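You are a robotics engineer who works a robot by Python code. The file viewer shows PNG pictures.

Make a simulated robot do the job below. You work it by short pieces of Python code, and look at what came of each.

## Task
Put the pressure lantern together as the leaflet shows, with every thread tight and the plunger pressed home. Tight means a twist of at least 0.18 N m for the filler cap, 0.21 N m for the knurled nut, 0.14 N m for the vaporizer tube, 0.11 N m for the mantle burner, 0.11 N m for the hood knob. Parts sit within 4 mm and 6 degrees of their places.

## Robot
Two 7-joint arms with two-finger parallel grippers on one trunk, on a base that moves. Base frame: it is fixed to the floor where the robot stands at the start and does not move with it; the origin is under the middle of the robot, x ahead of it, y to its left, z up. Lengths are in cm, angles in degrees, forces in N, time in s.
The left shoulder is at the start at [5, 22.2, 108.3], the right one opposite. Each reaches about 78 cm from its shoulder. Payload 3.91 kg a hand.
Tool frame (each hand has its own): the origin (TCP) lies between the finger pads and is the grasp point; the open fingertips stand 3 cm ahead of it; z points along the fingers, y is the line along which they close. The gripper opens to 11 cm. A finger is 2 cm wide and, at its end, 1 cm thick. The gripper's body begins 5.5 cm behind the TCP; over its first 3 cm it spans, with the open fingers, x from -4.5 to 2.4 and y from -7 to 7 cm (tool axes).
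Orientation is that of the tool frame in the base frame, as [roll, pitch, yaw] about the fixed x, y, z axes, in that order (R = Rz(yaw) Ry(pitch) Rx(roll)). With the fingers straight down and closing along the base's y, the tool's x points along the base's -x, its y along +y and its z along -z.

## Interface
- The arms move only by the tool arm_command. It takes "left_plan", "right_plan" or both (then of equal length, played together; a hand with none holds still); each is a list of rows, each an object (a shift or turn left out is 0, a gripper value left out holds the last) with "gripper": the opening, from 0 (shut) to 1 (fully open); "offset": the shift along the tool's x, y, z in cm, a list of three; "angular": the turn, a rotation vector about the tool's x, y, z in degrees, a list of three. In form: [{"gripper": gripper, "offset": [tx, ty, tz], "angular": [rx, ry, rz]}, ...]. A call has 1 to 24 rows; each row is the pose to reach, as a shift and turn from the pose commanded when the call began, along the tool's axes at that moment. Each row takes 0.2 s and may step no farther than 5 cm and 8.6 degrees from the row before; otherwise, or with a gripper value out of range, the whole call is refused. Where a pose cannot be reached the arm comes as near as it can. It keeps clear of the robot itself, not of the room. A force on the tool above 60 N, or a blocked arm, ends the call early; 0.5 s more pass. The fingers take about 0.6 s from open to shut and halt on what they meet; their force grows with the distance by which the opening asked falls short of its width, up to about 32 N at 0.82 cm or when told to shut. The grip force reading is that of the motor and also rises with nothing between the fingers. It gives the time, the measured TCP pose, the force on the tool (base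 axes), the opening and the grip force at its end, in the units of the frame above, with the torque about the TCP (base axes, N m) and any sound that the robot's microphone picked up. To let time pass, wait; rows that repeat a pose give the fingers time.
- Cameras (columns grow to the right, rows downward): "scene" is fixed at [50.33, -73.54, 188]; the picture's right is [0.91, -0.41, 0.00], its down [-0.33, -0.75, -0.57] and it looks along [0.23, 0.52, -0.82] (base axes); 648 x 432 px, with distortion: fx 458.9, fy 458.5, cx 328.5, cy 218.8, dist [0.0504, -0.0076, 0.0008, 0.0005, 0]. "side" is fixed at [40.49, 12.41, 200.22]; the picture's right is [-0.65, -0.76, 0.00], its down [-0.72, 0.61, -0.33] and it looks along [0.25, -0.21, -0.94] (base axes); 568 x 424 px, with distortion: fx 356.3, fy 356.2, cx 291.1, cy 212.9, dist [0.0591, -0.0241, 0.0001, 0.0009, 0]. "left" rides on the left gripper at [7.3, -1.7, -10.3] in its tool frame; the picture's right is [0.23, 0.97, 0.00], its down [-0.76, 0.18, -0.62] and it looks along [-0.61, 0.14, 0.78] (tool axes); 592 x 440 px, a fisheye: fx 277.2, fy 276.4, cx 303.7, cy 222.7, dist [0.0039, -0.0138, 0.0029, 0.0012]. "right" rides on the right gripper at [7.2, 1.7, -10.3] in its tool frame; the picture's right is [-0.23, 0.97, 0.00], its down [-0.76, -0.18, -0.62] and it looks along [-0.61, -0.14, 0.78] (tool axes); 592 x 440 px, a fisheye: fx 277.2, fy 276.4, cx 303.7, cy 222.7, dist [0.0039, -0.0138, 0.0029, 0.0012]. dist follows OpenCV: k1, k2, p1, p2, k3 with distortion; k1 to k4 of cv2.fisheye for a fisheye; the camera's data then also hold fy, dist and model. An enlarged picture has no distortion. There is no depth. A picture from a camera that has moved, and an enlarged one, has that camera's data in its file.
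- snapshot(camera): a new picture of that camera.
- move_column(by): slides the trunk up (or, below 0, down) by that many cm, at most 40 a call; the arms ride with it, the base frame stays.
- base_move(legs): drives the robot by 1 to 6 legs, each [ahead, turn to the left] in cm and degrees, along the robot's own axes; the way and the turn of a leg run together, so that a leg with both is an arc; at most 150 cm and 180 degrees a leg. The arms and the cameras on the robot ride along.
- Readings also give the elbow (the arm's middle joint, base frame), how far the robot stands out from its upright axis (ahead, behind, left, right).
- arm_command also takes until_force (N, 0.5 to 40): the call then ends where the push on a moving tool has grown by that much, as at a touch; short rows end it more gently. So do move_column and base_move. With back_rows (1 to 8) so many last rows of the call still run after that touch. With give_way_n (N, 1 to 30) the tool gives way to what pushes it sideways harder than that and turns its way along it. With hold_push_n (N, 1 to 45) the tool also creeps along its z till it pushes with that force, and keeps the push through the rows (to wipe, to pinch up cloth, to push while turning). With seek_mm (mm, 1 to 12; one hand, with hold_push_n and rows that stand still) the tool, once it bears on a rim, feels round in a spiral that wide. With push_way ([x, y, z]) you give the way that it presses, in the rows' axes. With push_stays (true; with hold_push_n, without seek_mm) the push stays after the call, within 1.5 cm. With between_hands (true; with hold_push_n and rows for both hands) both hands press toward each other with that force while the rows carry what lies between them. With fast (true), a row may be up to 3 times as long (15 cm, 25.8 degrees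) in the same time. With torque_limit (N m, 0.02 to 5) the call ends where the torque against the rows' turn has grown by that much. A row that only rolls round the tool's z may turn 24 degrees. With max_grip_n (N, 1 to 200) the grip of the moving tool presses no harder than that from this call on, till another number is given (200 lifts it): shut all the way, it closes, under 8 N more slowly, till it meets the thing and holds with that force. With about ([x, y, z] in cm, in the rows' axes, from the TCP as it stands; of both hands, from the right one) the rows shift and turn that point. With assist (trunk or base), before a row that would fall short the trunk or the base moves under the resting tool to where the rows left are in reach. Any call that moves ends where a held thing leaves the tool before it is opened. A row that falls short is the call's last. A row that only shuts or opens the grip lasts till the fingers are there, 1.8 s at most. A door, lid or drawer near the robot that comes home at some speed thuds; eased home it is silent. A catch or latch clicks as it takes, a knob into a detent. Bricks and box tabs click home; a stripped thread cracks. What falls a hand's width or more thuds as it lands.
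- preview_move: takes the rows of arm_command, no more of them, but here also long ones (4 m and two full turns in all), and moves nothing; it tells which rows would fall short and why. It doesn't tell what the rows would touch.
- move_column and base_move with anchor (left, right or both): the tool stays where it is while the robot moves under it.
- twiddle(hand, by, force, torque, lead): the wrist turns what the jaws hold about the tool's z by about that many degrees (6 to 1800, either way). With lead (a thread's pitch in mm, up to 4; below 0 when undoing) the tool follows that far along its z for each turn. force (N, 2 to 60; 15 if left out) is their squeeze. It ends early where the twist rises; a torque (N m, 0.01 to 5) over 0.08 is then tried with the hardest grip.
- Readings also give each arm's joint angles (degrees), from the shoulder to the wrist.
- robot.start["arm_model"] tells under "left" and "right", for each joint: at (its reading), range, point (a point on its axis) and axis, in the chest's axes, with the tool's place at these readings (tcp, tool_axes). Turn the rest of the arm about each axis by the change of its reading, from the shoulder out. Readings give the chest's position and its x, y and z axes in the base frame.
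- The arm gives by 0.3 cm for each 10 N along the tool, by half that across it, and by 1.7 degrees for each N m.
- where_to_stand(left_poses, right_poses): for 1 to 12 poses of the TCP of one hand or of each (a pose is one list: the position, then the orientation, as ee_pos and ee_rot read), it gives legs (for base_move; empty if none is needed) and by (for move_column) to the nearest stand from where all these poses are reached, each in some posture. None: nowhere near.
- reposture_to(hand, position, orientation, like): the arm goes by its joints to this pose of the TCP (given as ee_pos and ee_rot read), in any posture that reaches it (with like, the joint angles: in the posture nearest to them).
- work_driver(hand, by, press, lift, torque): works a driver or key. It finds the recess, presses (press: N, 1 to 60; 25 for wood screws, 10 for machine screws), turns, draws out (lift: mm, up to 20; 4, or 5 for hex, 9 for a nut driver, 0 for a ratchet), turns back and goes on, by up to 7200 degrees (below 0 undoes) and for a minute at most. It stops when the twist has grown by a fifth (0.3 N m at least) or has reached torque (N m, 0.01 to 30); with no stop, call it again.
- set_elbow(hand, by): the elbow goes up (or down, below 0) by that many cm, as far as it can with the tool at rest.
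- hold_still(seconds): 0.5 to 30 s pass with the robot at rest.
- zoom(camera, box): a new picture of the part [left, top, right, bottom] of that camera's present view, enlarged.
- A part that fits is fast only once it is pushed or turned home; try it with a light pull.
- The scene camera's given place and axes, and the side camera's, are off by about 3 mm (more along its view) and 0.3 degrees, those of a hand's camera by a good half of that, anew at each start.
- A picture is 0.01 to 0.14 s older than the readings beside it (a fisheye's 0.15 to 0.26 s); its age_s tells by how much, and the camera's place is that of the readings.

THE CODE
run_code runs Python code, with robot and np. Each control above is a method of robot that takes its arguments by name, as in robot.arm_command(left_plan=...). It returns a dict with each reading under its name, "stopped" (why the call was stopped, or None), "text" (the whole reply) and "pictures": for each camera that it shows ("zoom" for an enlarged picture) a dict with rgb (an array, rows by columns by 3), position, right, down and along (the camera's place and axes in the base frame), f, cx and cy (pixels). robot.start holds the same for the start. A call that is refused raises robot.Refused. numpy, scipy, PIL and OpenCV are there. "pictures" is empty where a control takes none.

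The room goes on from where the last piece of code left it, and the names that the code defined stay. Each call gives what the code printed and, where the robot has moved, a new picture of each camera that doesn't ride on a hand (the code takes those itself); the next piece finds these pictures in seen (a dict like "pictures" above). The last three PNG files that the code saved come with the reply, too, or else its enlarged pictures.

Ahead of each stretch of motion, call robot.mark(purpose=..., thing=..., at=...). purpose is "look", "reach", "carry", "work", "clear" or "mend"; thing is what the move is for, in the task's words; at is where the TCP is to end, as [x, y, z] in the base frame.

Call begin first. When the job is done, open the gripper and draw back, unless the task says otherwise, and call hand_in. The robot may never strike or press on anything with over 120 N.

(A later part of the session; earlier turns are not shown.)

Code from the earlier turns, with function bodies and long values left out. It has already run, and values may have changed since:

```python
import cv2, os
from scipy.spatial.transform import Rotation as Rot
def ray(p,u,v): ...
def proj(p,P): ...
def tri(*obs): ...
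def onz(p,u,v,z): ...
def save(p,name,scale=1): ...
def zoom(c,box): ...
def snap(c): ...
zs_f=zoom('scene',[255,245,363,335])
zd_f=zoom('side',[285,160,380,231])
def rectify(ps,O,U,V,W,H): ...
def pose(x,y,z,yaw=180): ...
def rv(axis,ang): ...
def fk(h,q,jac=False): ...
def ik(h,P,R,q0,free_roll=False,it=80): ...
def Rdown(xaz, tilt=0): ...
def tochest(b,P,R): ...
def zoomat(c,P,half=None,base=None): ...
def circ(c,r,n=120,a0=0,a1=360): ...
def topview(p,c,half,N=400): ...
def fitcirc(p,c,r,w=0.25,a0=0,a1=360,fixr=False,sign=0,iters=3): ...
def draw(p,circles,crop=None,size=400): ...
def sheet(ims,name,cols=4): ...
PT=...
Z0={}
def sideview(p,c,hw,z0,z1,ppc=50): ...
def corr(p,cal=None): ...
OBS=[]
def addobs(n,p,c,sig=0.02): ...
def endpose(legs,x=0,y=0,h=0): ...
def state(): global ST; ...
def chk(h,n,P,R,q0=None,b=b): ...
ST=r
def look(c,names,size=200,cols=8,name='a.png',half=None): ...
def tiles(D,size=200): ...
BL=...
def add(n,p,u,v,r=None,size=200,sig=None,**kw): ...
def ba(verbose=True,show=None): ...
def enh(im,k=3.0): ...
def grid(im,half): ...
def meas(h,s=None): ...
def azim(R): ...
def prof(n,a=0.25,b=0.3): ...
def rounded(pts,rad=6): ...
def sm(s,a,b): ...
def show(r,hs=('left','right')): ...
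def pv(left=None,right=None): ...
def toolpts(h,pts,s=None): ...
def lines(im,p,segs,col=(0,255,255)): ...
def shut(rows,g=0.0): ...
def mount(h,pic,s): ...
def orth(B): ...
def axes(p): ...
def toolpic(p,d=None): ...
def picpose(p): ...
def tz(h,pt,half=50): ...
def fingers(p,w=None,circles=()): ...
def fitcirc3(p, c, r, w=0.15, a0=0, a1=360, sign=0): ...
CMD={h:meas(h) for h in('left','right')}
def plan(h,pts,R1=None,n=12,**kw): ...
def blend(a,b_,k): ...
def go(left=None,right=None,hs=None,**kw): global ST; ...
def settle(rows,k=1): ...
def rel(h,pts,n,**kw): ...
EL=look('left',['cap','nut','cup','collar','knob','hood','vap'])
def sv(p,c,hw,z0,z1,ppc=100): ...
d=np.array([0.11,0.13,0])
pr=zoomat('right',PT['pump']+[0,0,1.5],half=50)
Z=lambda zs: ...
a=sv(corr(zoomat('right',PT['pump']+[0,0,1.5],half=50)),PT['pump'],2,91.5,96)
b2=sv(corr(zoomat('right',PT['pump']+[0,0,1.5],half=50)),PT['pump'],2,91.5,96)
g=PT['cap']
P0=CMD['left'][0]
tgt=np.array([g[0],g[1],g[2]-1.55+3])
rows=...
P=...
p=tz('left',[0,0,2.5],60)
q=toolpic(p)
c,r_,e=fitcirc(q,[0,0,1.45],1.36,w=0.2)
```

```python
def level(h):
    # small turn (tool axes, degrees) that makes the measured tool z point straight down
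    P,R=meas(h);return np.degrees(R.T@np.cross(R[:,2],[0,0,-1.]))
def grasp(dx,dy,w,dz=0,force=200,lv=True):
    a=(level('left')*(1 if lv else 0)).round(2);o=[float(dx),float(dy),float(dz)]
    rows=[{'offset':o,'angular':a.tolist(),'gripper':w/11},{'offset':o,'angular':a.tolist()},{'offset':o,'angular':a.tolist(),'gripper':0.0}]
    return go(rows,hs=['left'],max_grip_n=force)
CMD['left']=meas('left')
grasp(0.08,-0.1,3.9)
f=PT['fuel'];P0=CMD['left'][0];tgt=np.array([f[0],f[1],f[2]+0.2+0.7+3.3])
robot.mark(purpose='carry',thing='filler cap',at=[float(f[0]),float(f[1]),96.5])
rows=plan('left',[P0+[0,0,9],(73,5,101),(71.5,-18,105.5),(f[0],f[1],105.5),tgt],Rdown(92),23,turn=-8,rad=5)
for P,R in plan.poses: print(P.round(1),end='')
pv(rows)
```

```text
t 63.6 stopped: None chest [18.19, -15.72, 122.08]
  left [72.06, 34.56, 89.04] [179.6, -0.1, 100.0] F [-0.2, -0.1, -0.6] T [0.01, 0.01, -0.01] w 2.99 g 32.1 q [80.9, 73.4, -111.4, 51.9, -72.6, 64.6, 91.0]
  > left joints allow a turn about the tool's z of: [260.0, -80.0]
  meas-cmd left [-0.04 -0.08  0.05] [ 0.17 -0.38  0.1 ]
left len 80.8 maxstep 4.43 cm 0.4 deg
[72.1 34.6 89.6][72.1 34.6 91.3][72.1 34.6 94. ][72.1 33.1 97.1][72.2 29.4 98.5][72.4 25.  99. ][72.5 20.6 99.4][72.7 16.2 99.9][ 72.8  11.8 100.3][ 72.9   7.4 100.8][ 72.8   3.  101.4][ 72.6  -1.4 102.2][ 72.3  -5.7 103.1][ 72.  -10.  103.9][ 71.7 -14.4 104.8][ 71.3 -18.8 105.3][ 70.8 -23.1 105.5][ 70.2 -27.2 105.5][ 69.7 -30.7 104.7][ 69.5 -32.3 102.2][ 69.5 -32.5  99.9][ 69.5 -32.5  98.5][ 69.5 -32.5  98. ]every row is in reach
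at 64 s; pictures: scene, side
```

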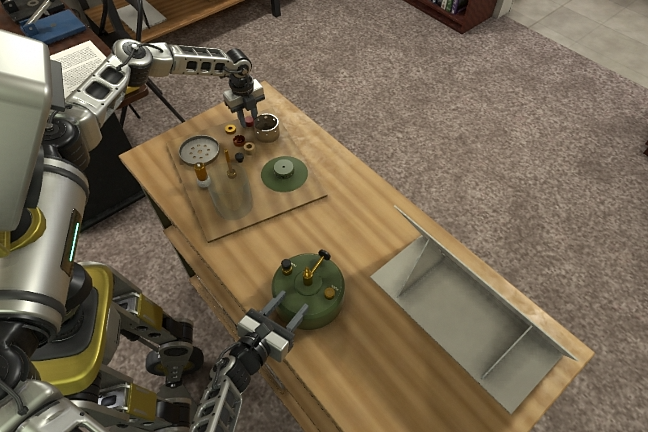

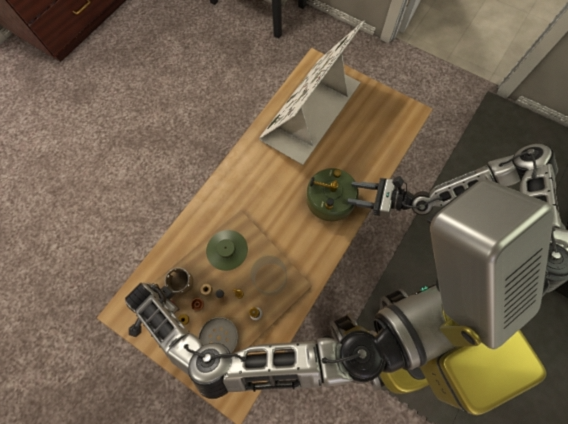

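```python
def blend(a,b_,k):
    e=Rot.from_matrix(a[1].T@b_[1]).as_rotvec()
    return a[0]+k*(b_[0]-a[0]),a[1]@Rot.from_rotvec(e*(0.5 if np.linalg.norm(e)>np.radians(0.7) else 0.1)).as_matrix()
go(settle(rows))
p=tz('left',[0,0,3],55);q=toolpic(p)
pr=zoomat('right',PT['fuel']+[0,0,1.5],half=50);ps=zoomat('scene',PT['fuel']+[0,0,1.5])
sheet([sv(corr(pr),PT['fuel'],2.5,91,98),sv(corr(p),PT['fuel'],2.5,89,96),sv(corr(ps),PT['fuel'],2.5,89,96)],'b.png',3)
c,r_,e=fitcirc(q,[0,0,1.4],1.38,w=0.15);print(c,r_,e)
save(fingers(p,None,[(c,r_)]),'a.png',1.5)
```

```text
t 68.7 stopped: None chest [18.09, -15.81, 121.74]
  left [69.5, -32.64, 98.05] [179.7, -0.3, 92.3] F [0.1, -0.3, 0.3] T [0.0, -0.02, 0.01] w 2.99 g 31.9 q [90.6, -3.3, -104.0, 48.5, -80.5, 80.1, 159.1]
  right [59.44, -32.47, 94.21] [179.8, -75.9, 34.3] F [0.1, 0.5, 9.5] T [0.26, -0.13, 0.01] w 5.01 g 0.1 q [76.1, 44.1, -122.4, 112.1, -57.1, -33.1, -49.7]
  > left joints allow a turn about the tool's z of: [330.0, -10.0]
  meas-cmd left [ 0.02 -0.14  0.08] [ 0.31 -0.29  0.3 ]
[-0.02348602 -0.05213158  1.4       ] 1.4323502454186796 0.014359563141696709
at 69 s; pictures: scene, side, b.png, a.png
```

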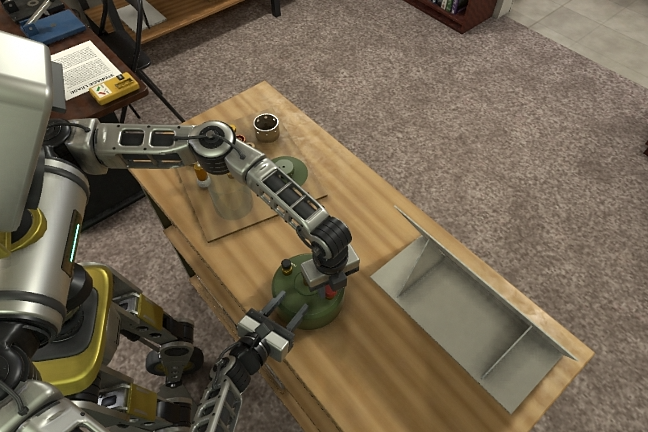

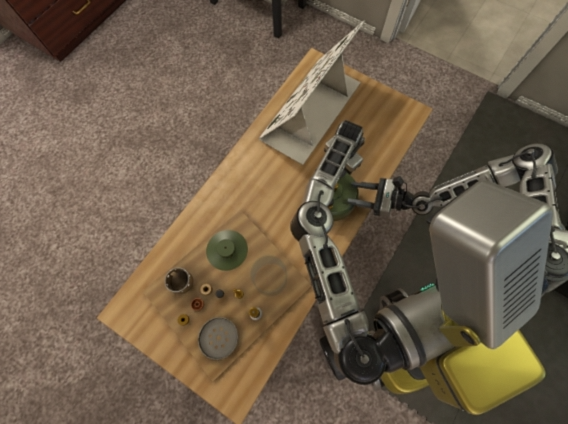

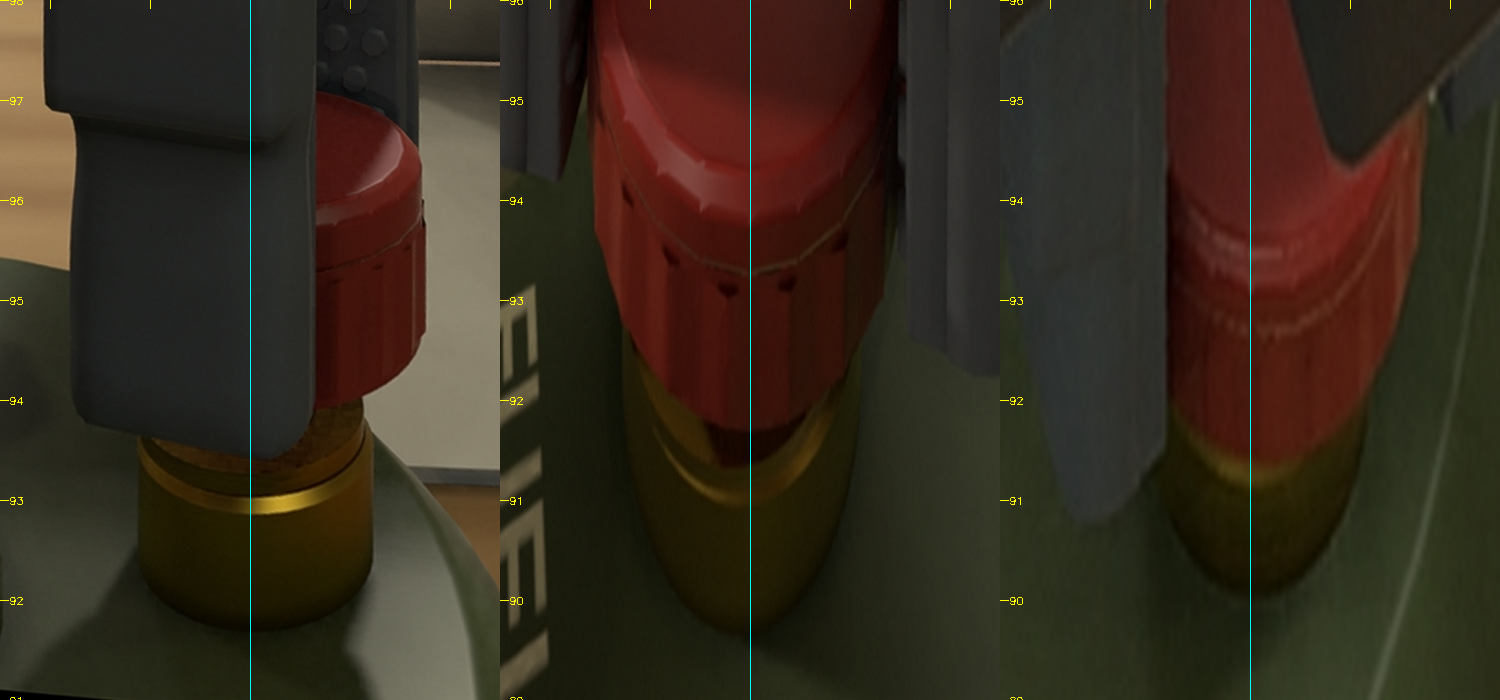

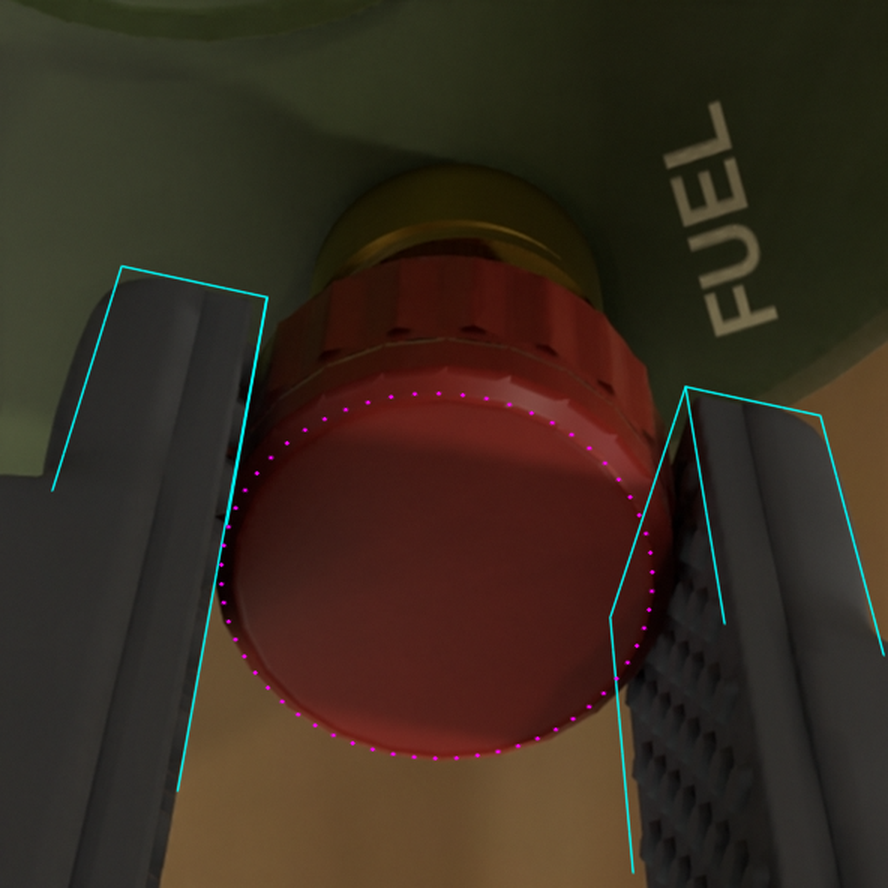

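```python
P,R=CMD['left'];d=np.array([-0.02,0.15,0])
rows=plan('left',[P+d+[0,0,-0.4],P+d+[0,0,-2.2]],None,9,rad=0.25,ease=(0.2,0.2))
go(rows,until_force=4,hs=['left'])
def rv_(n,dz=1.5,hw=2.5,z0=91,z1=98,half=50,cam='right'):
    return sv(corr(zoomat(cam,PT[n]+[0,0,dz],half=half if cam in('left','right') else None)),PT[n],hw,z0,z1)
sheet([rv_('fuel'),rv_('fuel',cam='scene',z0=89,z1=96)],'b.png',2)
```

```text
left len 2.2 maxstep 0.29 cm 0.0 deg
t 70.9 stopped: stopped in row 8 (left hand): the force on the tool changed by as much as was asked; the commanded pose now lies on the row's line, as far along as the tool got chest [18.11, -15.82, 121.74]
  left [69.48, -32.44, 96.42] [179.7, -0.2, 92.3] F [0.9, -0.7, -0.8] T [-0.04, 0.01, 0.0] w 2.99 g 32.0 q [88.9, -3.2, -104.7, 48.5, -81.3, 78.5, 159.1]
  > left joints allow a turn about the tool's z of: [330.0, -10.0]
  > stopped in row 8 (left hand): the force on the tool changed by as much as was asked; the commanded pose now lies on the row's line, as far along as the tool got
at 71 s; pictures: scene, side, b.png
```

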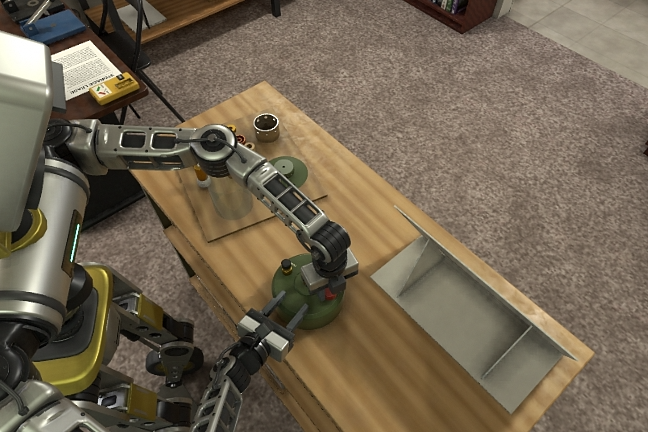

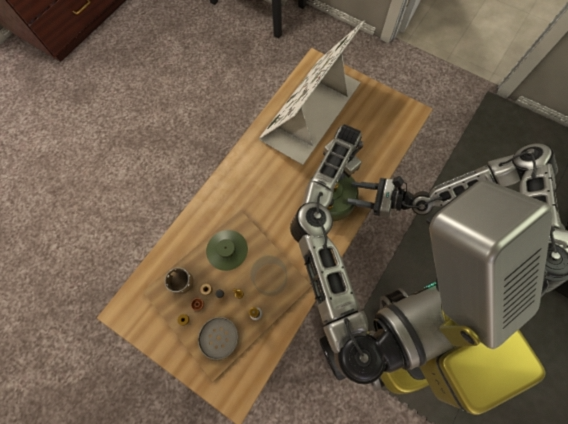

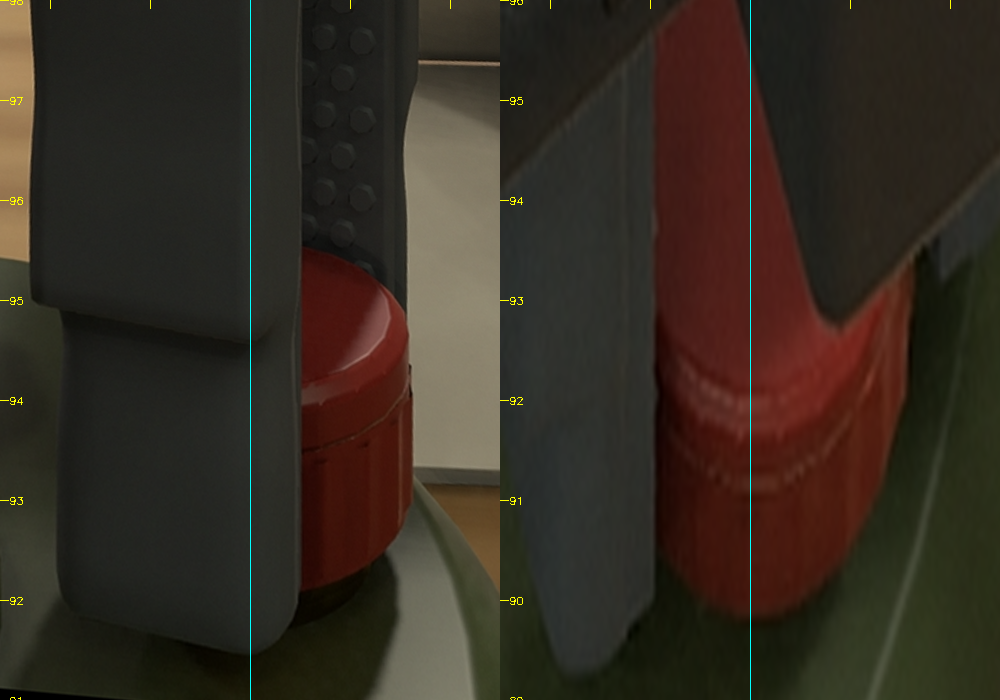

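```python
def roll(total,n,lead=0,a=0.12,b=0.1):
    return [{'angular':[0,0,float(total*s)],'offset':[0,0,float(lead*total*s/360)]} for s in prof(n,a,b)]
robot.mark(purpose='work',thing='filler cap',at=[69.48,-32.45,96.0])
RP=[]
def rollpic(names):
    D=look('left',names);RP.append((D,dict(ST)));return D
D=rollpic(['stud'])
go(roll(315,24),hold_push_n=4,torque_limit=0.08,max_grip_n=11)
D2=rollpic(['stud'])
sheet([rv_('fuel'),rv_('fuel',cam='scene',z0=89,z1=96)],'b.png',2)
save(snap('left'),'l.png',1.3)
```

```text
t 76.0 stopped: None chest [18.07, -15.8, 121.74]
  left [69.58, -32.37, 96.13] [179.9, 0.3, 137.3] F [2.3, -0.6, 3.6] T [0.04, -0.05, 0.04] w 3.03 g 10.9 q [85.8, -2.4, -98.2, 48.7, -88.0, 81.1, -155.7]
  right [59.43, -32.47, 94.21] [179.8, -75.9, 34.3] F [0.0, -0.3, 10.3] T [0.27, -0.11, 0.02] w 5.01 g 0.1 q [76.1, 44.1, -122.4, 112.1, -57.1, -33.1, -49.7]
  > left joints allow a turn about the tool's z of: [10.0, -330.0]
at 76 s; pictures: scene, side, b.png, l.png
```

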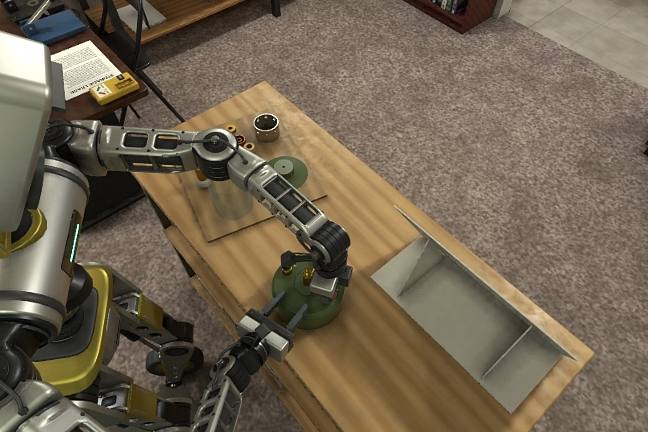

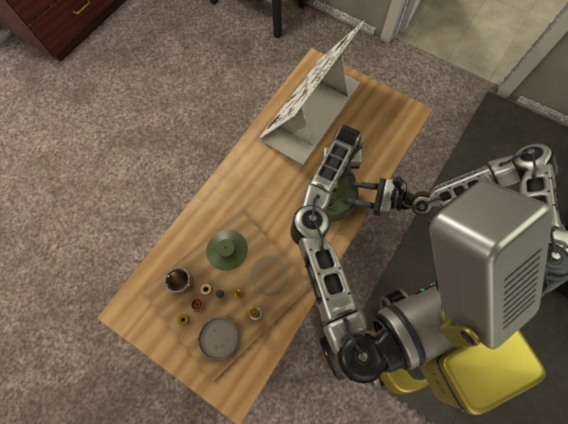

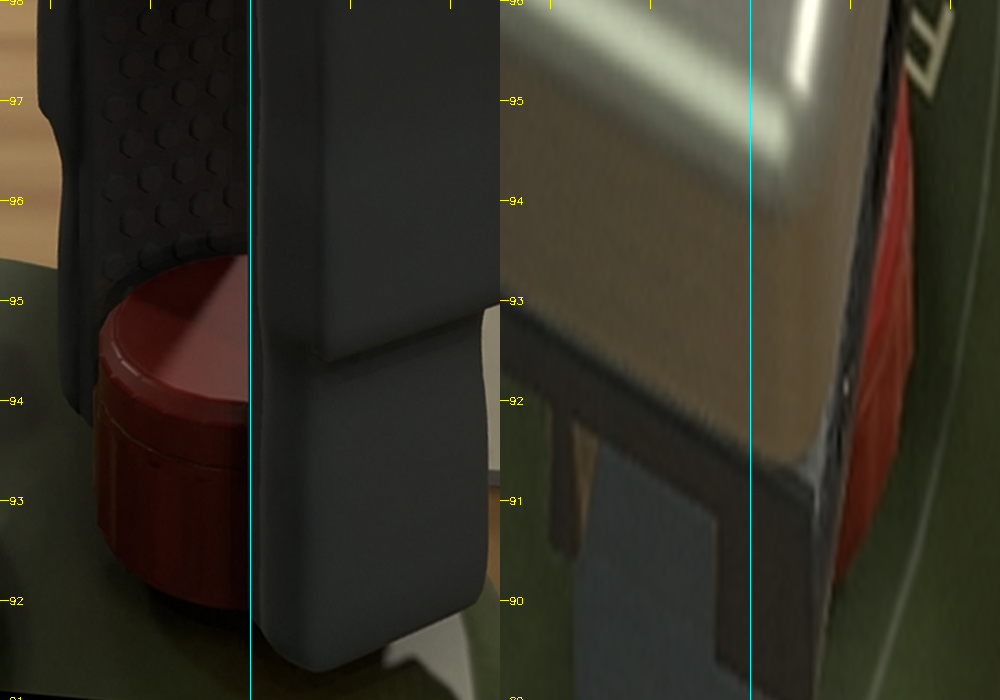

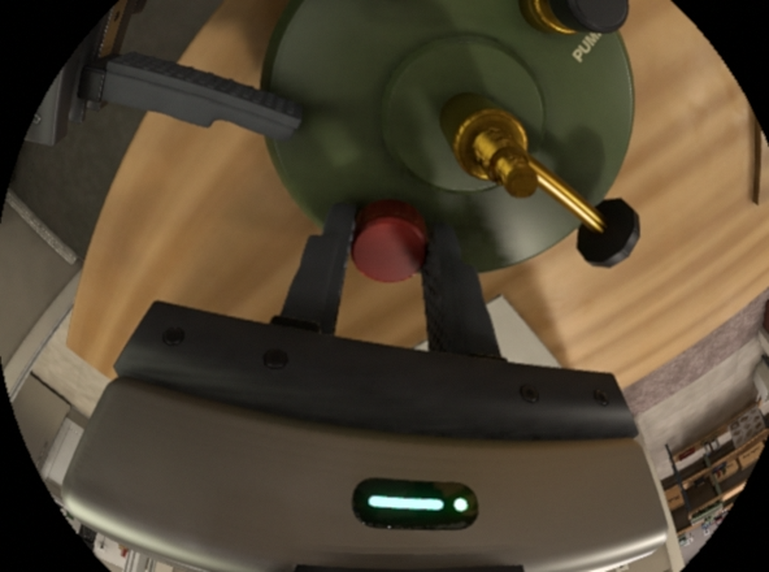

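```python
def rewind(deg,w,n=None,force=11,dz=0):
    n=n or int(np.ceil(abs(deg)/20))
    rows=[{'gripper':(w+0.9)/11}]+[{'angular':[0,0,float(-deg*s)],'offset':[0,0,float(dz*s)]} for s in prof(n,0.12,0.12)]
    rows=shut(rows)
    return go(rows,hs=['left'],max_grip_n=force)
ims=tiles(D)+tiles(D2)
rewind(315,3.1,dz=-0.12)
go(roll(315,24),hold_push_n=4,torque_limit=0.08,max_grip_n=11)
sheet([rv_('fuel'),rv_('fuel',cam='scene',z0=89,z1=96)],'b.png',2)
sheet(ims,'a.png',2)
```

```text
t 81.8 stopped: None chest [18.08, -15.8, 121.74]
  left [69.48, -32.47, 96.03] [179.7, -0.2, 92.3] F [-1.3, 0.5, 0.3] T [0.0, 0.03, -0.04] w 3.0 g 8.8 q [86.7, -2.9, -100.4, 48.3, -85.9, 80.3, 159.2]
  > left joints allow a turn about the tool's z of: [330.0, -10.0]
  meas-cmd left [-0.1  -0.1  -0.22] [ 0.34 -0.    0.  ]
t 85.9 stopped: stopped in row 18 (left hand): the torque grew by the amount asked; the commanded pose is now the measured one chest [18.06, -15.8, 121.73]
  left [69.36, -32.51, 95.99] [180.0, -0.1, -124.4] F [-2.3, -0.3, 0.4] T [0.0, 0.07, 0.0] w 2.99 g 9.6 q [85.3, -2.9, -97.7, 48.0, -88.4, 81.4, -57.5]
  right [59.46, -32.48, 94.21] [179.8, -75.9, 34.3] F [0.5, 0.0, 9.7] T [0.26, -0.1, -0.01] w 5.01 g 0.1 q [76.1, 44.1, -122.3, 112.0, -57.2, -33.0, -49.6]
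  > left joints allow a turn about the tool's z of: [110.0, -230.0]
  > stopped in row 18 (left hand): the torque grew by the amount asked; the commanded pose is now the measured one
at 86 s; pictures: scene, side, b.png, a.png
```

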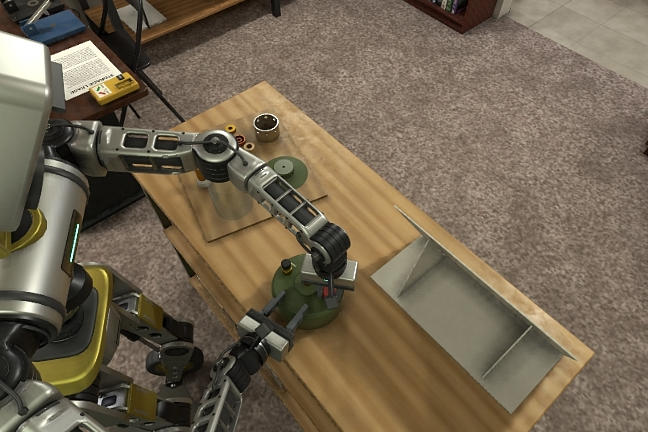

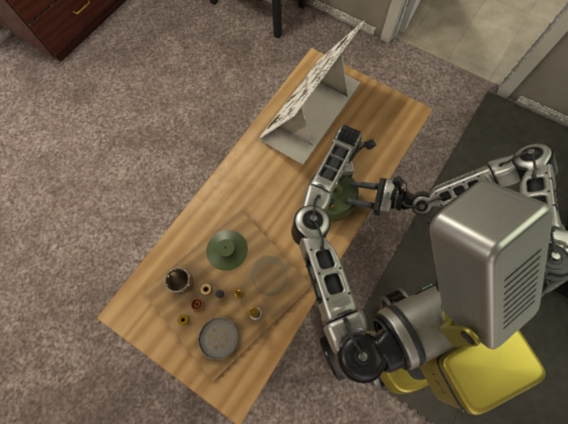

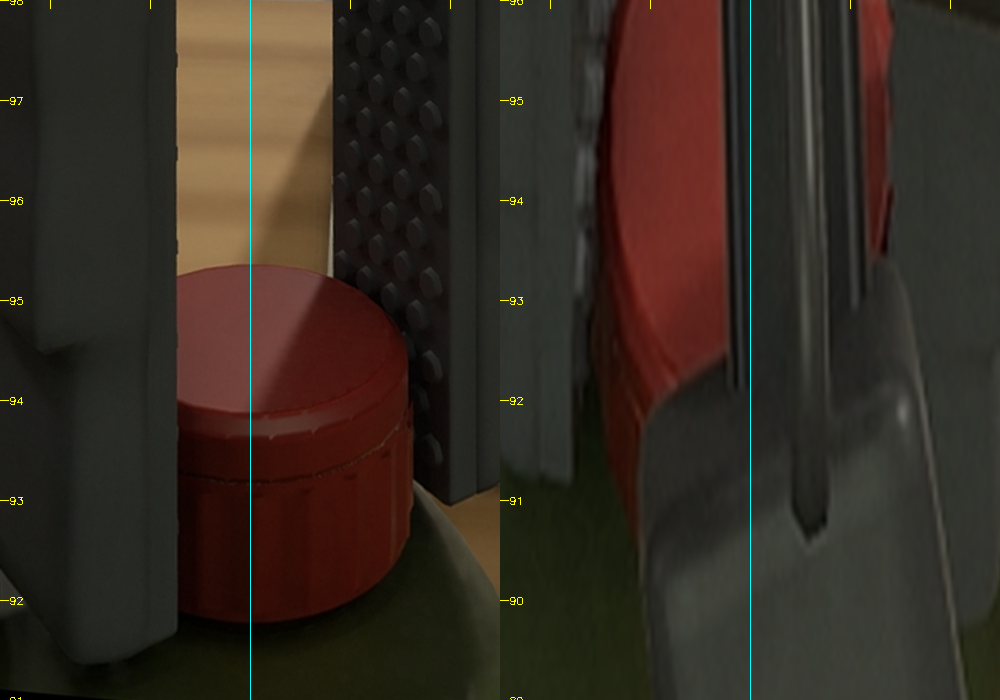

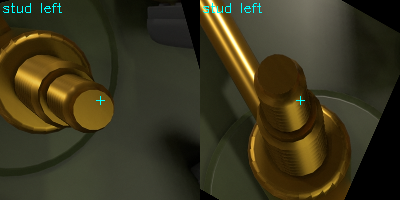

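```python
add('stud',D['stud'],92,110,0.3,sig=0.015)
def nudge(deg,lim,step=1.0,hold=3,**kw):
    n=max(1,int(np.ceil(deg/step)))
    rows=[{'angular':[0,0,deg*(i+1)/n]} for i in range(n)];rows+=[rows[-1]]*hold
    return go(rows,torque_limit=lim,**kw)
go([{'gripper':0.0},{}],max_grip_n=200,hs=['left'])
nudge(4,0.26,hs=['left'])
```

```text
stud left [ 0.01  -0.014  0.   ] 0.304 0.0
t 86.4 stopped: None chest [18.06, -15.82, 121.74]
  left [69.36, -32.51, 95.99] [180.0, -0.2, -124.4] F [-2.3, -1.9, 0.4] T [0.0, 0.06, 0.0] w 2.98 g 30.3 q [85.3, -2.8, -97.7, 48.0, -88.4, 81.3, -57.6]
  > left joints allow a turn about the tool's z of: [110.0, -230.0]
  meas-cmd left [0. 0. 0.] [-0.08  0.06  0.  ]
t 87.9 stopped: None chest [18.06, -15.82, 121.74]
  left [69.35, -32.5, 95.98] [-179.9, -0.1, -128.5] F [-3.7, -0.6, 0.6] T [0.04, -0.04, 0.02] w 2.98 g 31.2 q [85.3, -2.8, -97.6, 48.1, -88.5, 81.3, -61.6]
  > left joints allow a turn about the tool's z of: [110.0, -230.0]
  meas-cmd left [-0.01  0.01 -0.01] [-0.05 -0.08 -0.1 ]
at 88 s; pictures: scene, side
```

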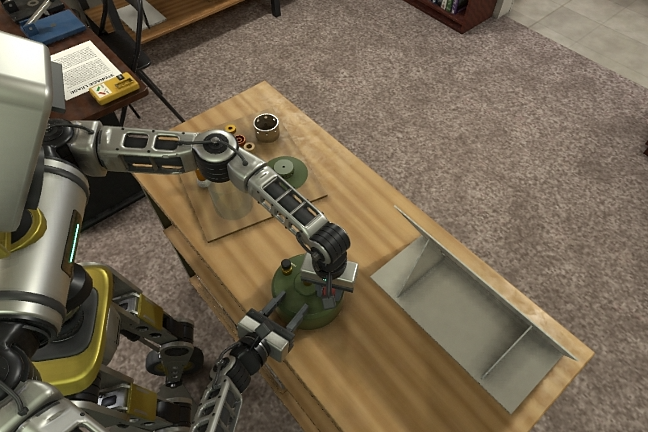

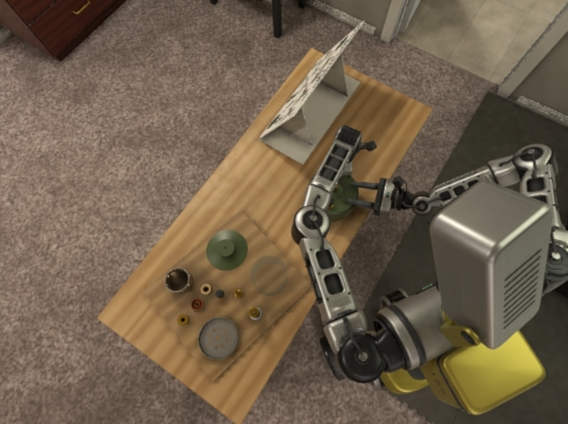

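```python
go(roll(72,24,lead=0.2,a=0.04,b=0.04),torque_limit=0.16)
sheet([rv_('fuel'),rv_('fuel',cam='scene',z0=89,z1=96)],'b.png',2)
```

```text
t 91.0 stopped: stopped in row 13 (left hand): the torque grew by the amount asked; the commanded pose is now the measured one chest [18.07, -15.81, 121.74]
  left [69.42, -32.48, 95.85] [-179.9, -0.3, -162.8] F [-2.1, 1.1, 1.6] T [0.02, 0.04, -0.11] w 2.97 g 30.3 q [85.2, -2.6, -97.3, 48.1, -88.6, 81.5, -96.0]
  right [59.47, -32.49, 94.21] [179.8, -75.9, 34.3] F [0.4, 0.6, 9.0] T [0.34, -0.16, -0.01] w 5.01 g 0.2 q [76.1, 44.1, -122.3, 112.0, -57.2, -33.0, -49.6]
  > left joints allow a turn about the tool's z of: [70.0, -260.0]
  > stopped in row 13 (left hand): the torque grew by the amount asked; the commanded pose is now the measured one
at 91 s; pictures: scene, side, b.png
```

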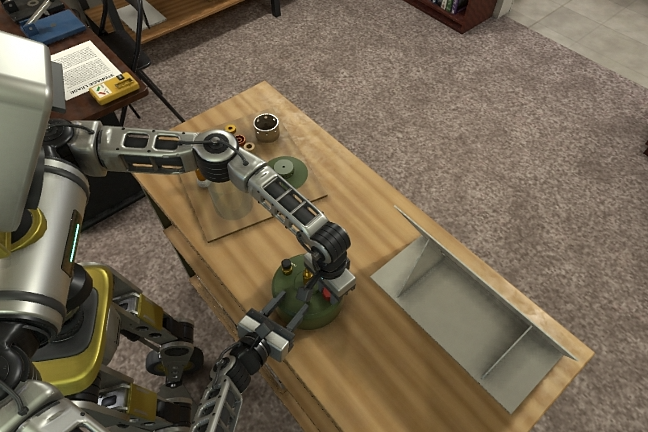

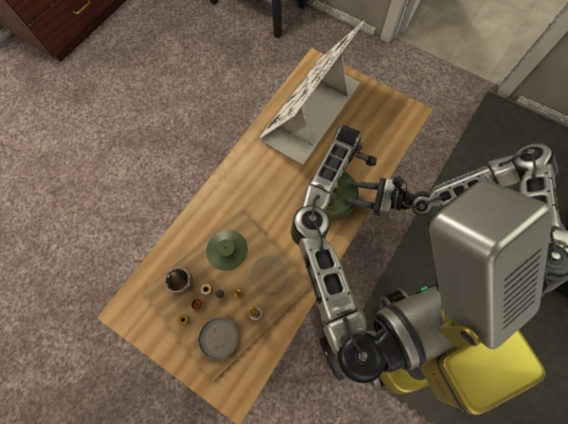

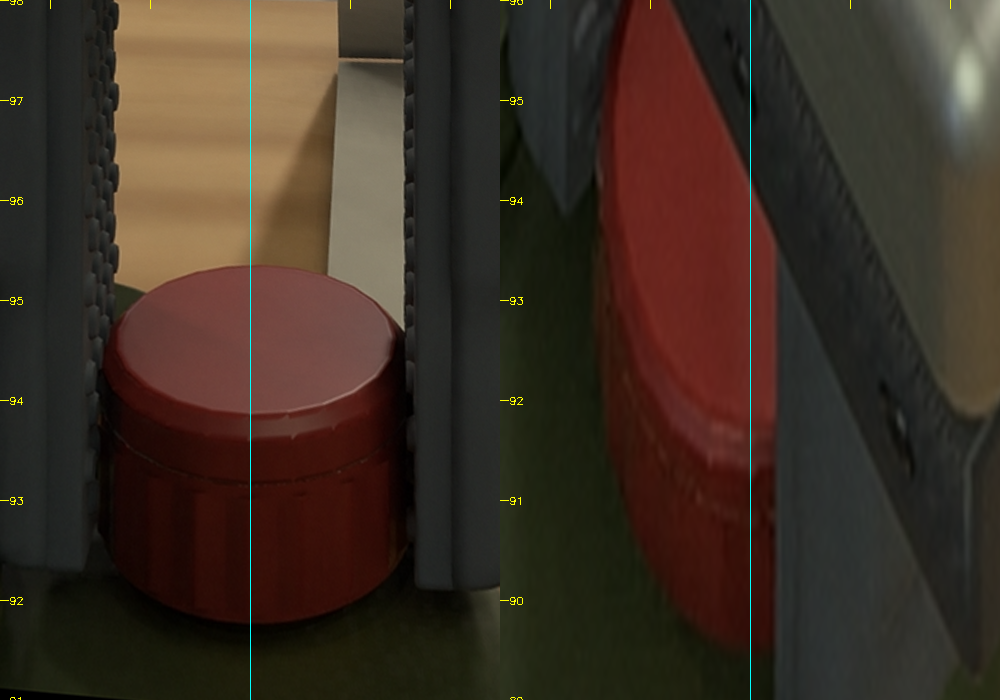

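```python
nudge(5,0.55,hs=['left'],hold=2)
```

```text
t 93.1 stopped: stopped in row 5 (left hand): the torque grew by the amount asked; the commanded pose is now the measured one chest [18.11, -15.82, 121.74]
  left [69.43, -32.47, 95.85] [-179.9, -0.6, -166.1] F [3.2, -1.4, 0.4] T [-0.02, 0.07, 0.09] w 2.97 g 30.2 q [85.1, -2.6, -97.1, 48.1, -88.4, 81.7, -99.4]
  > left joints allow a turn about the tool's z of: [70.0, -270.0]
  > stopped in row 5 (left hand): the torque grew by the amount asked; the commanded pose is now the measured one
at 93 s; pictures: scene, side
```

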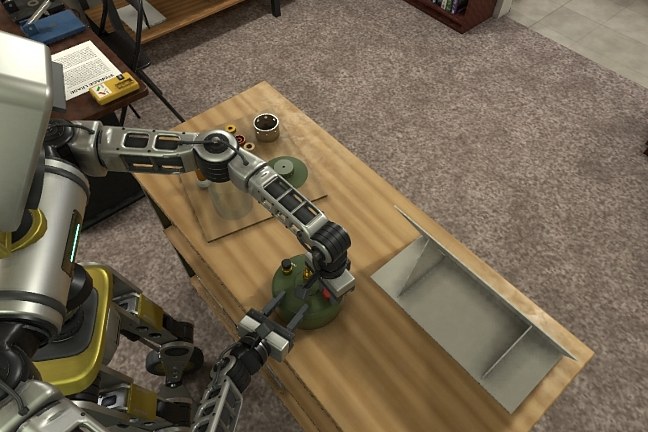

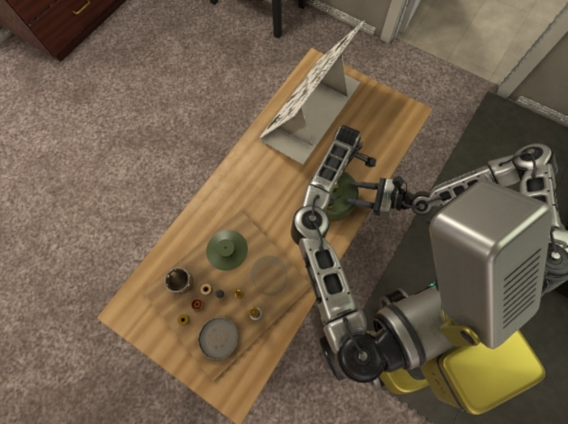

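```python
def unwrap(p,c,r,z0,z1,a0=-90,a1=90,ppd=5,ppc=40):
    a=np.radians(np.arange(a1*ppd,a0*ppd,-1)/ppd);z=z1-np.arange(0,(z1-z0)*ppc)/ppc
    A,Zz=np.meshgrid(a,z);P=np.stack([c[0]+r*np.cos(A),c[1]+r*np.sin(A),Zz],-1).reshape(-1,3)
    uv=proj(p,P).reshape(len(z),len(a),2).astype(np.float32);im=cv2.remap(p['rgb'],uv[...,0],uv[...,1],cv2.INTER_CUBIC)
    for k in range(int(np.ceil(a0/10))*10,a1+1,10):
        x=int((a1-k)*ppd);cv2.line(im,(x,0),(x,8),(0,255,255),1);cv2.putText(im,str(k),(x-8,20),0,0.35,(0,255,255),1)
    for k in range(int(np.ceil(z0)),int(z1)+1):
        y=int((z1-k)*ppc);cv2.line(im,(0,y),(8,y),(255,255,0),1);cv2.putText(im,str(k),(9,y+4),0,0.35,(255,255,0),1)
    return im
def local(p,c,r,**kw):
    q=corr(p);c2,r2,e=fitcirc(q,c,r,w=0.12,**kw);return q,c2
ims=[]
for pp in (EL['collar'],BL['collar'],Z0['collar','side']):
    q,c2=local(pp,PT['collar']+([0,-0.2,0] if pp is BL['collar'] else 0),3.44);print(c2)
    ims.append(unwrap(q,c2,3.44,85,91.5))
sheet(ims,'a.png',1)
print('pump-fuel direction',np.degrees(np.arctan2(*(PT['pump']-PT['fuel'])[1::-1])))
zs_f['cam']='scene';zd_f['cam']='side'
for a,b_ in [((385,66),(182,134)),((345,128),(268,155))]: print(tri((corr(zs_f),*a),(corr(zd_f),*b_)))
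save(D2['stud'],'b.png');save(EL['collar'],'c.png',1.3)
```

```text
[75.67088255 27.81797097 90.93593757]
[75.70534943 27.48166697 90.93593757]
[75.71184837 27.80443047 90.93593757]
pump-fuel direction 123.89813418704318
(array([ 71.3 , -24.23,  94.69]), [0.05, 0.05])
(array([ 67.71, -26.81,  95.08]), [0.4, 0.4])
at 93 s; pictures: a.png, b.png, c.png
```

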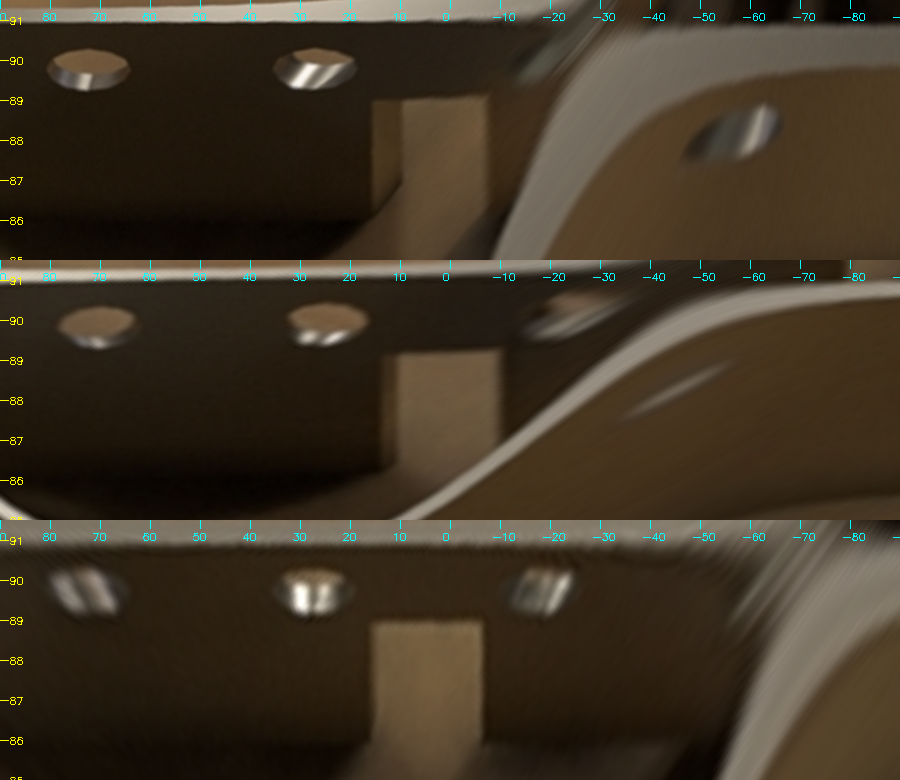

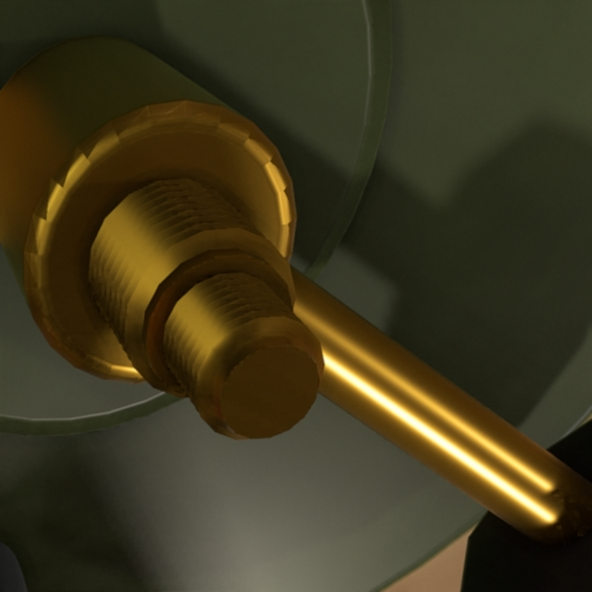

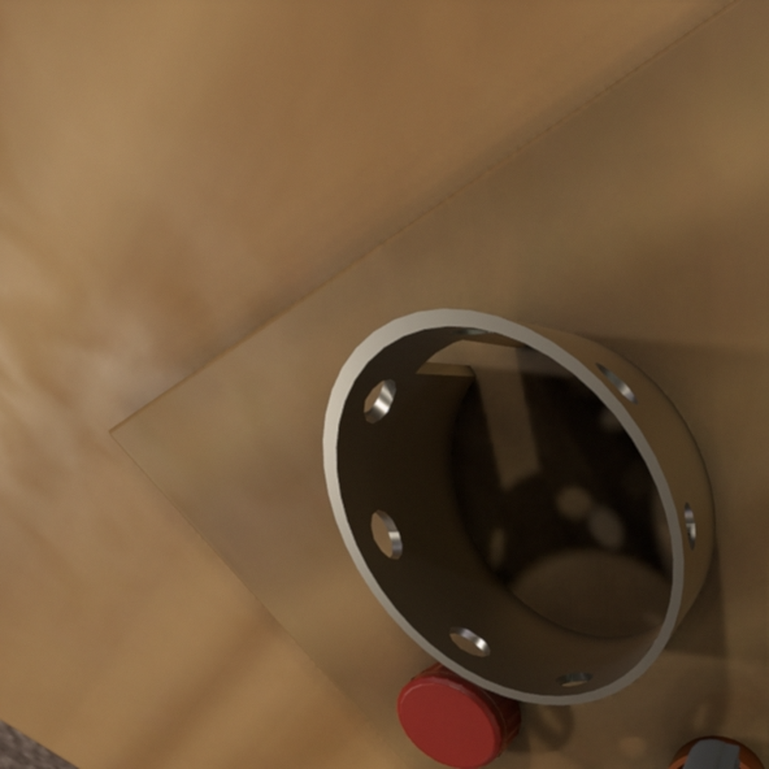

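```python
CMD['left']=(meas('left')[0],Rdown(azim(meas('left')[1])))
P0=CMD['left'][0]
robot.mark(purpose='clear',thing='filler cap',at=(P0+[0,0,8]).tolist())
go([{'gripper':4.1/11}],hs=['left'])
g=PT['collar'];tgt=np.array([g[0],g[1],g[2]-1.8+3])
robot.mark(purpose='reach',thing='collar',at=tgt.tolist())
rows=plan('left',[P0+[0,0,10],(72.5,-5,104.5),(g[0],g[1],101),tgt],Rdown(-40.5),23,turn=125,rspan=(0.13,0.85),grip=9.0,gspan=(0.2,0.6),rad=5)
for P,R in plan.poses: print(P.round(1),end='')
pv(rows)
go(settle(rows),hs=['left'],fast=True)
p=tz('left',[0,0,2.5],110);q=toolpic(p)
c,r_,e=fitcirc(q,[0,0,1.2],3.44,w=0.15);print(c,r_,e)
save(fingers(p,None,[(c,r_)]),'a.png',1.5)
save(rv_('fuel'),'b.png')
```

```text
t 94.5 stopped: None chest [17.98, -15.79, 121.83]
  left [69.38, -32.54, 95.9] [-179.7, -0.9, -165.7] F [-4.0, -0.1, 1.2] T [-0.13, 0.14, 0.22] w 4.08 g 0.3 q [85.0, -2.6, -97.0, 47.9, -88.3, 81.6, -99.3]
  > left joints allow a turn about the tool's z of: [70.0, -270.0]
  meas-cmd left [-0.05 -0.07  0.05] [-0.51  0.8   0.4 ]
left len 76.0 maxstep 4.17 cm 11.4 deg
[ 69.4 -32.5  96.4][ 69.4 -32.5  98. ][ 69.4 -32.5 100.6][ 69.5 -31.8 103.8][ 69.9 -28.6 105.6][ 70.3 -24.5 105.5][ 70.8 -20.4 105.3][ 71.2 -16.3 105.1][ 71.7 -12.1 104.9][ 72.2  -8.  104.6][ 72.6  -3.9 104.3][ 73.    0.3 103.9][ 73.4   4.4 103.5][ 73.8   8.5 103.1][ 74.2  12.7 102.6][ 74.6  16.8 102.2][ 75.   20.9 101.7][ 75.4  24.7 101.1][75.7 27.2 98.9][75.7 27.8 96.1][75.7 27.8 93.9][75.7 27.8 92.6][75.7 27.8 92.1]every row is in reach
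t 99.3 stopped: None chest [17.92, -15.73, 122.11]
  left [75.84, 27.9, 92.26] [179.8, 0.3, -40.6] F [0.5, 0.8, 0.1] T [0.0, 0.0, 0.02] w 8.95 g 0.2 q [79.1, 68.5, -97.9, 55.4, -82.8, 73.1, -38.7]
  > left joints allow a turn about the tool's z of: [130.0, -210.0]
  meas-cmd left [0.13 0.09 0.12] [ 0.04  0.36 -0.1 ]
[0.16523268 0.01822259 1.2       ] 3.4028635186494056 0.021163079176887457
at 99 s; pictures: scene, side, a.png, b.png
```

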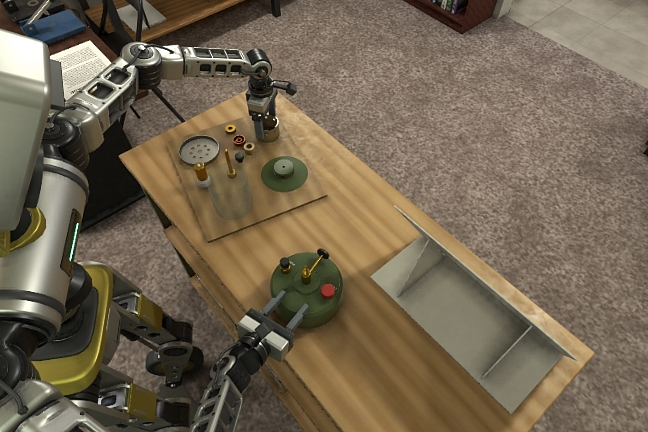

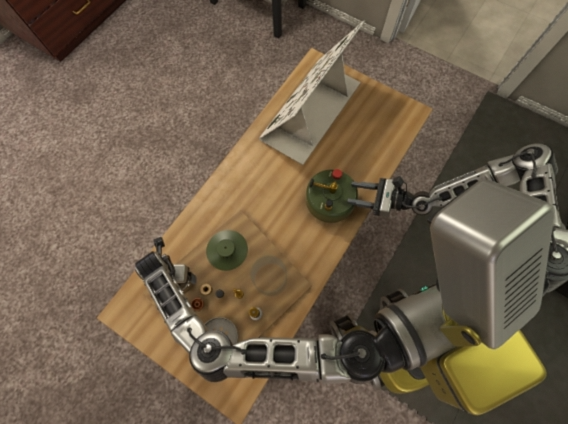

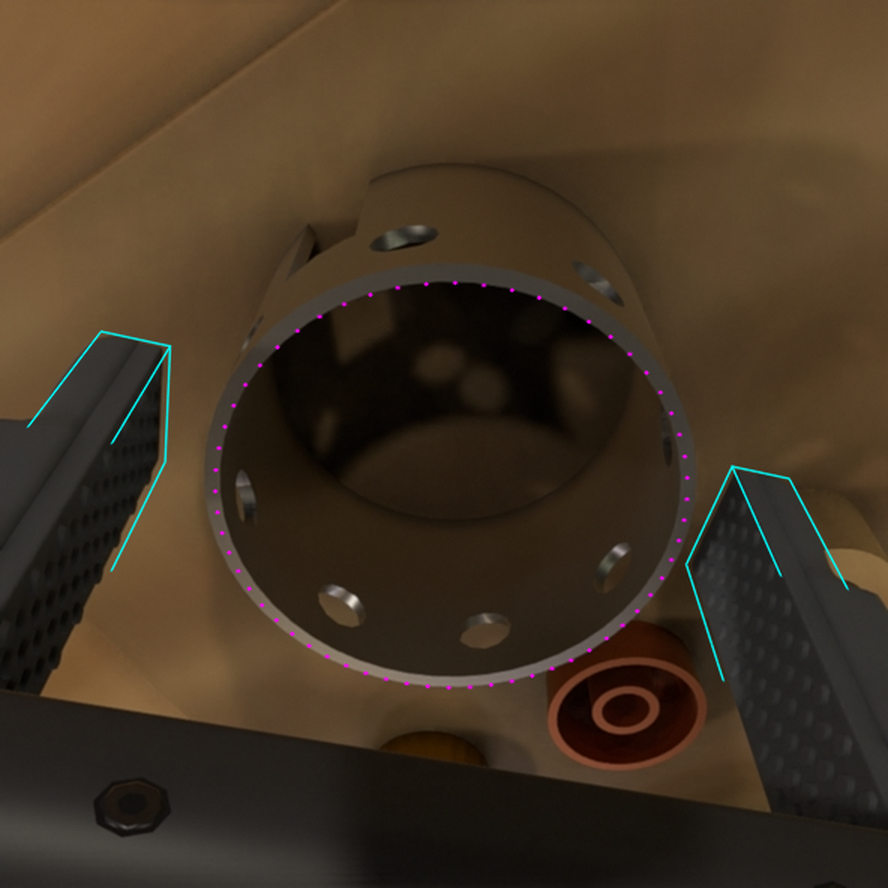

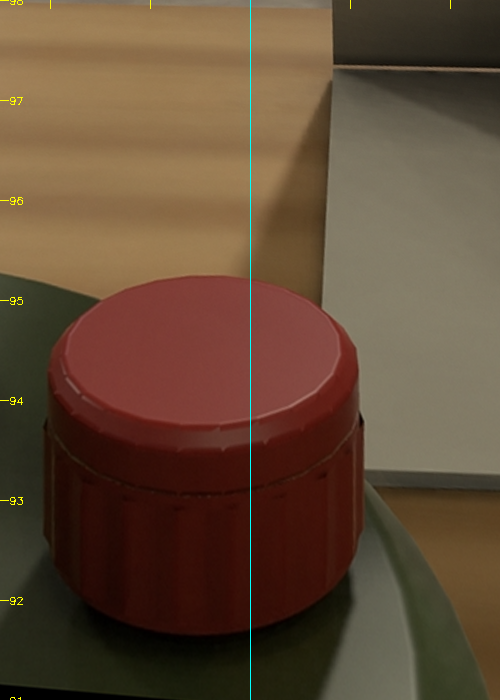

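```python
print(ST['text'])
sf=zoom('scene',[255,245,363,335]);sf['cam']='scene';df=zoom('side',[285,160,380,231]);df['cam']='side'
F=np.array([PT['stud'][0],PT['stud'][1],92.35])
sheet([grid(topview(corr(x),F,10,500),10) for x in (zs_f,sf,zd_f,df)],'a.png',2)
save(snap('right'),'r.png',1.5)
pp=zoom('scene',[190,40,310,150]);save(pp,'c.png',1.5)
```

```text
time: 99.3
left_ee_pos: [75.84, 27.9, 92.26]
left_ee_rot: [179.8, 0.3, -40.6]
left_wrist_force: [0.5, 0.8, 0.1]
left_ft_torque: [0.0, 0.0, 0.02]
left_gripper_width: 8.95
left_grip_force: 0.2
left_joint angles: [79.1, 68.5, -97.9, 55.4, -82.8, 73.1, -38.7]
left_elbow: [48.6, 26.71, 119.36]
right_ee_pos: [59.54, -32.36, 94.13]
right_ee_rot: [179.8, -75.9, 34.3]
right_wrist_force: [0.9, 0.3, 9.0]
right_still pressing with: 10
right_ft_torque: [0.27, -0.12, -0.03]
right_gripper_width: 5.01
right_grip_force: 0.1
right_joint angles: [75.6, 43.9, -122.2, 111.6, -57.7, -33.2, -49.4]
right_elbow: [32.49, -63.06, 115.64]
left joints allow a turn about the tool's z of: [130.0, -210.0]
trunk travel left (down, up): [-46.0, 2.2]
robot x, y, heading: [18.01, -15.76, -15.7]
stands out: [53.5, 29.3, 63.8, 48.7]
chest position: [17.92, -15.73, 122.11]
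chest axes: [[0.962, -0.273, 0.0007], [0.273, 0.962, 0.0], [-0.0007, 0.0002, 1.0]]
stops so far: 1
at 99 s; pictures: a.png, r.png, c.png
```

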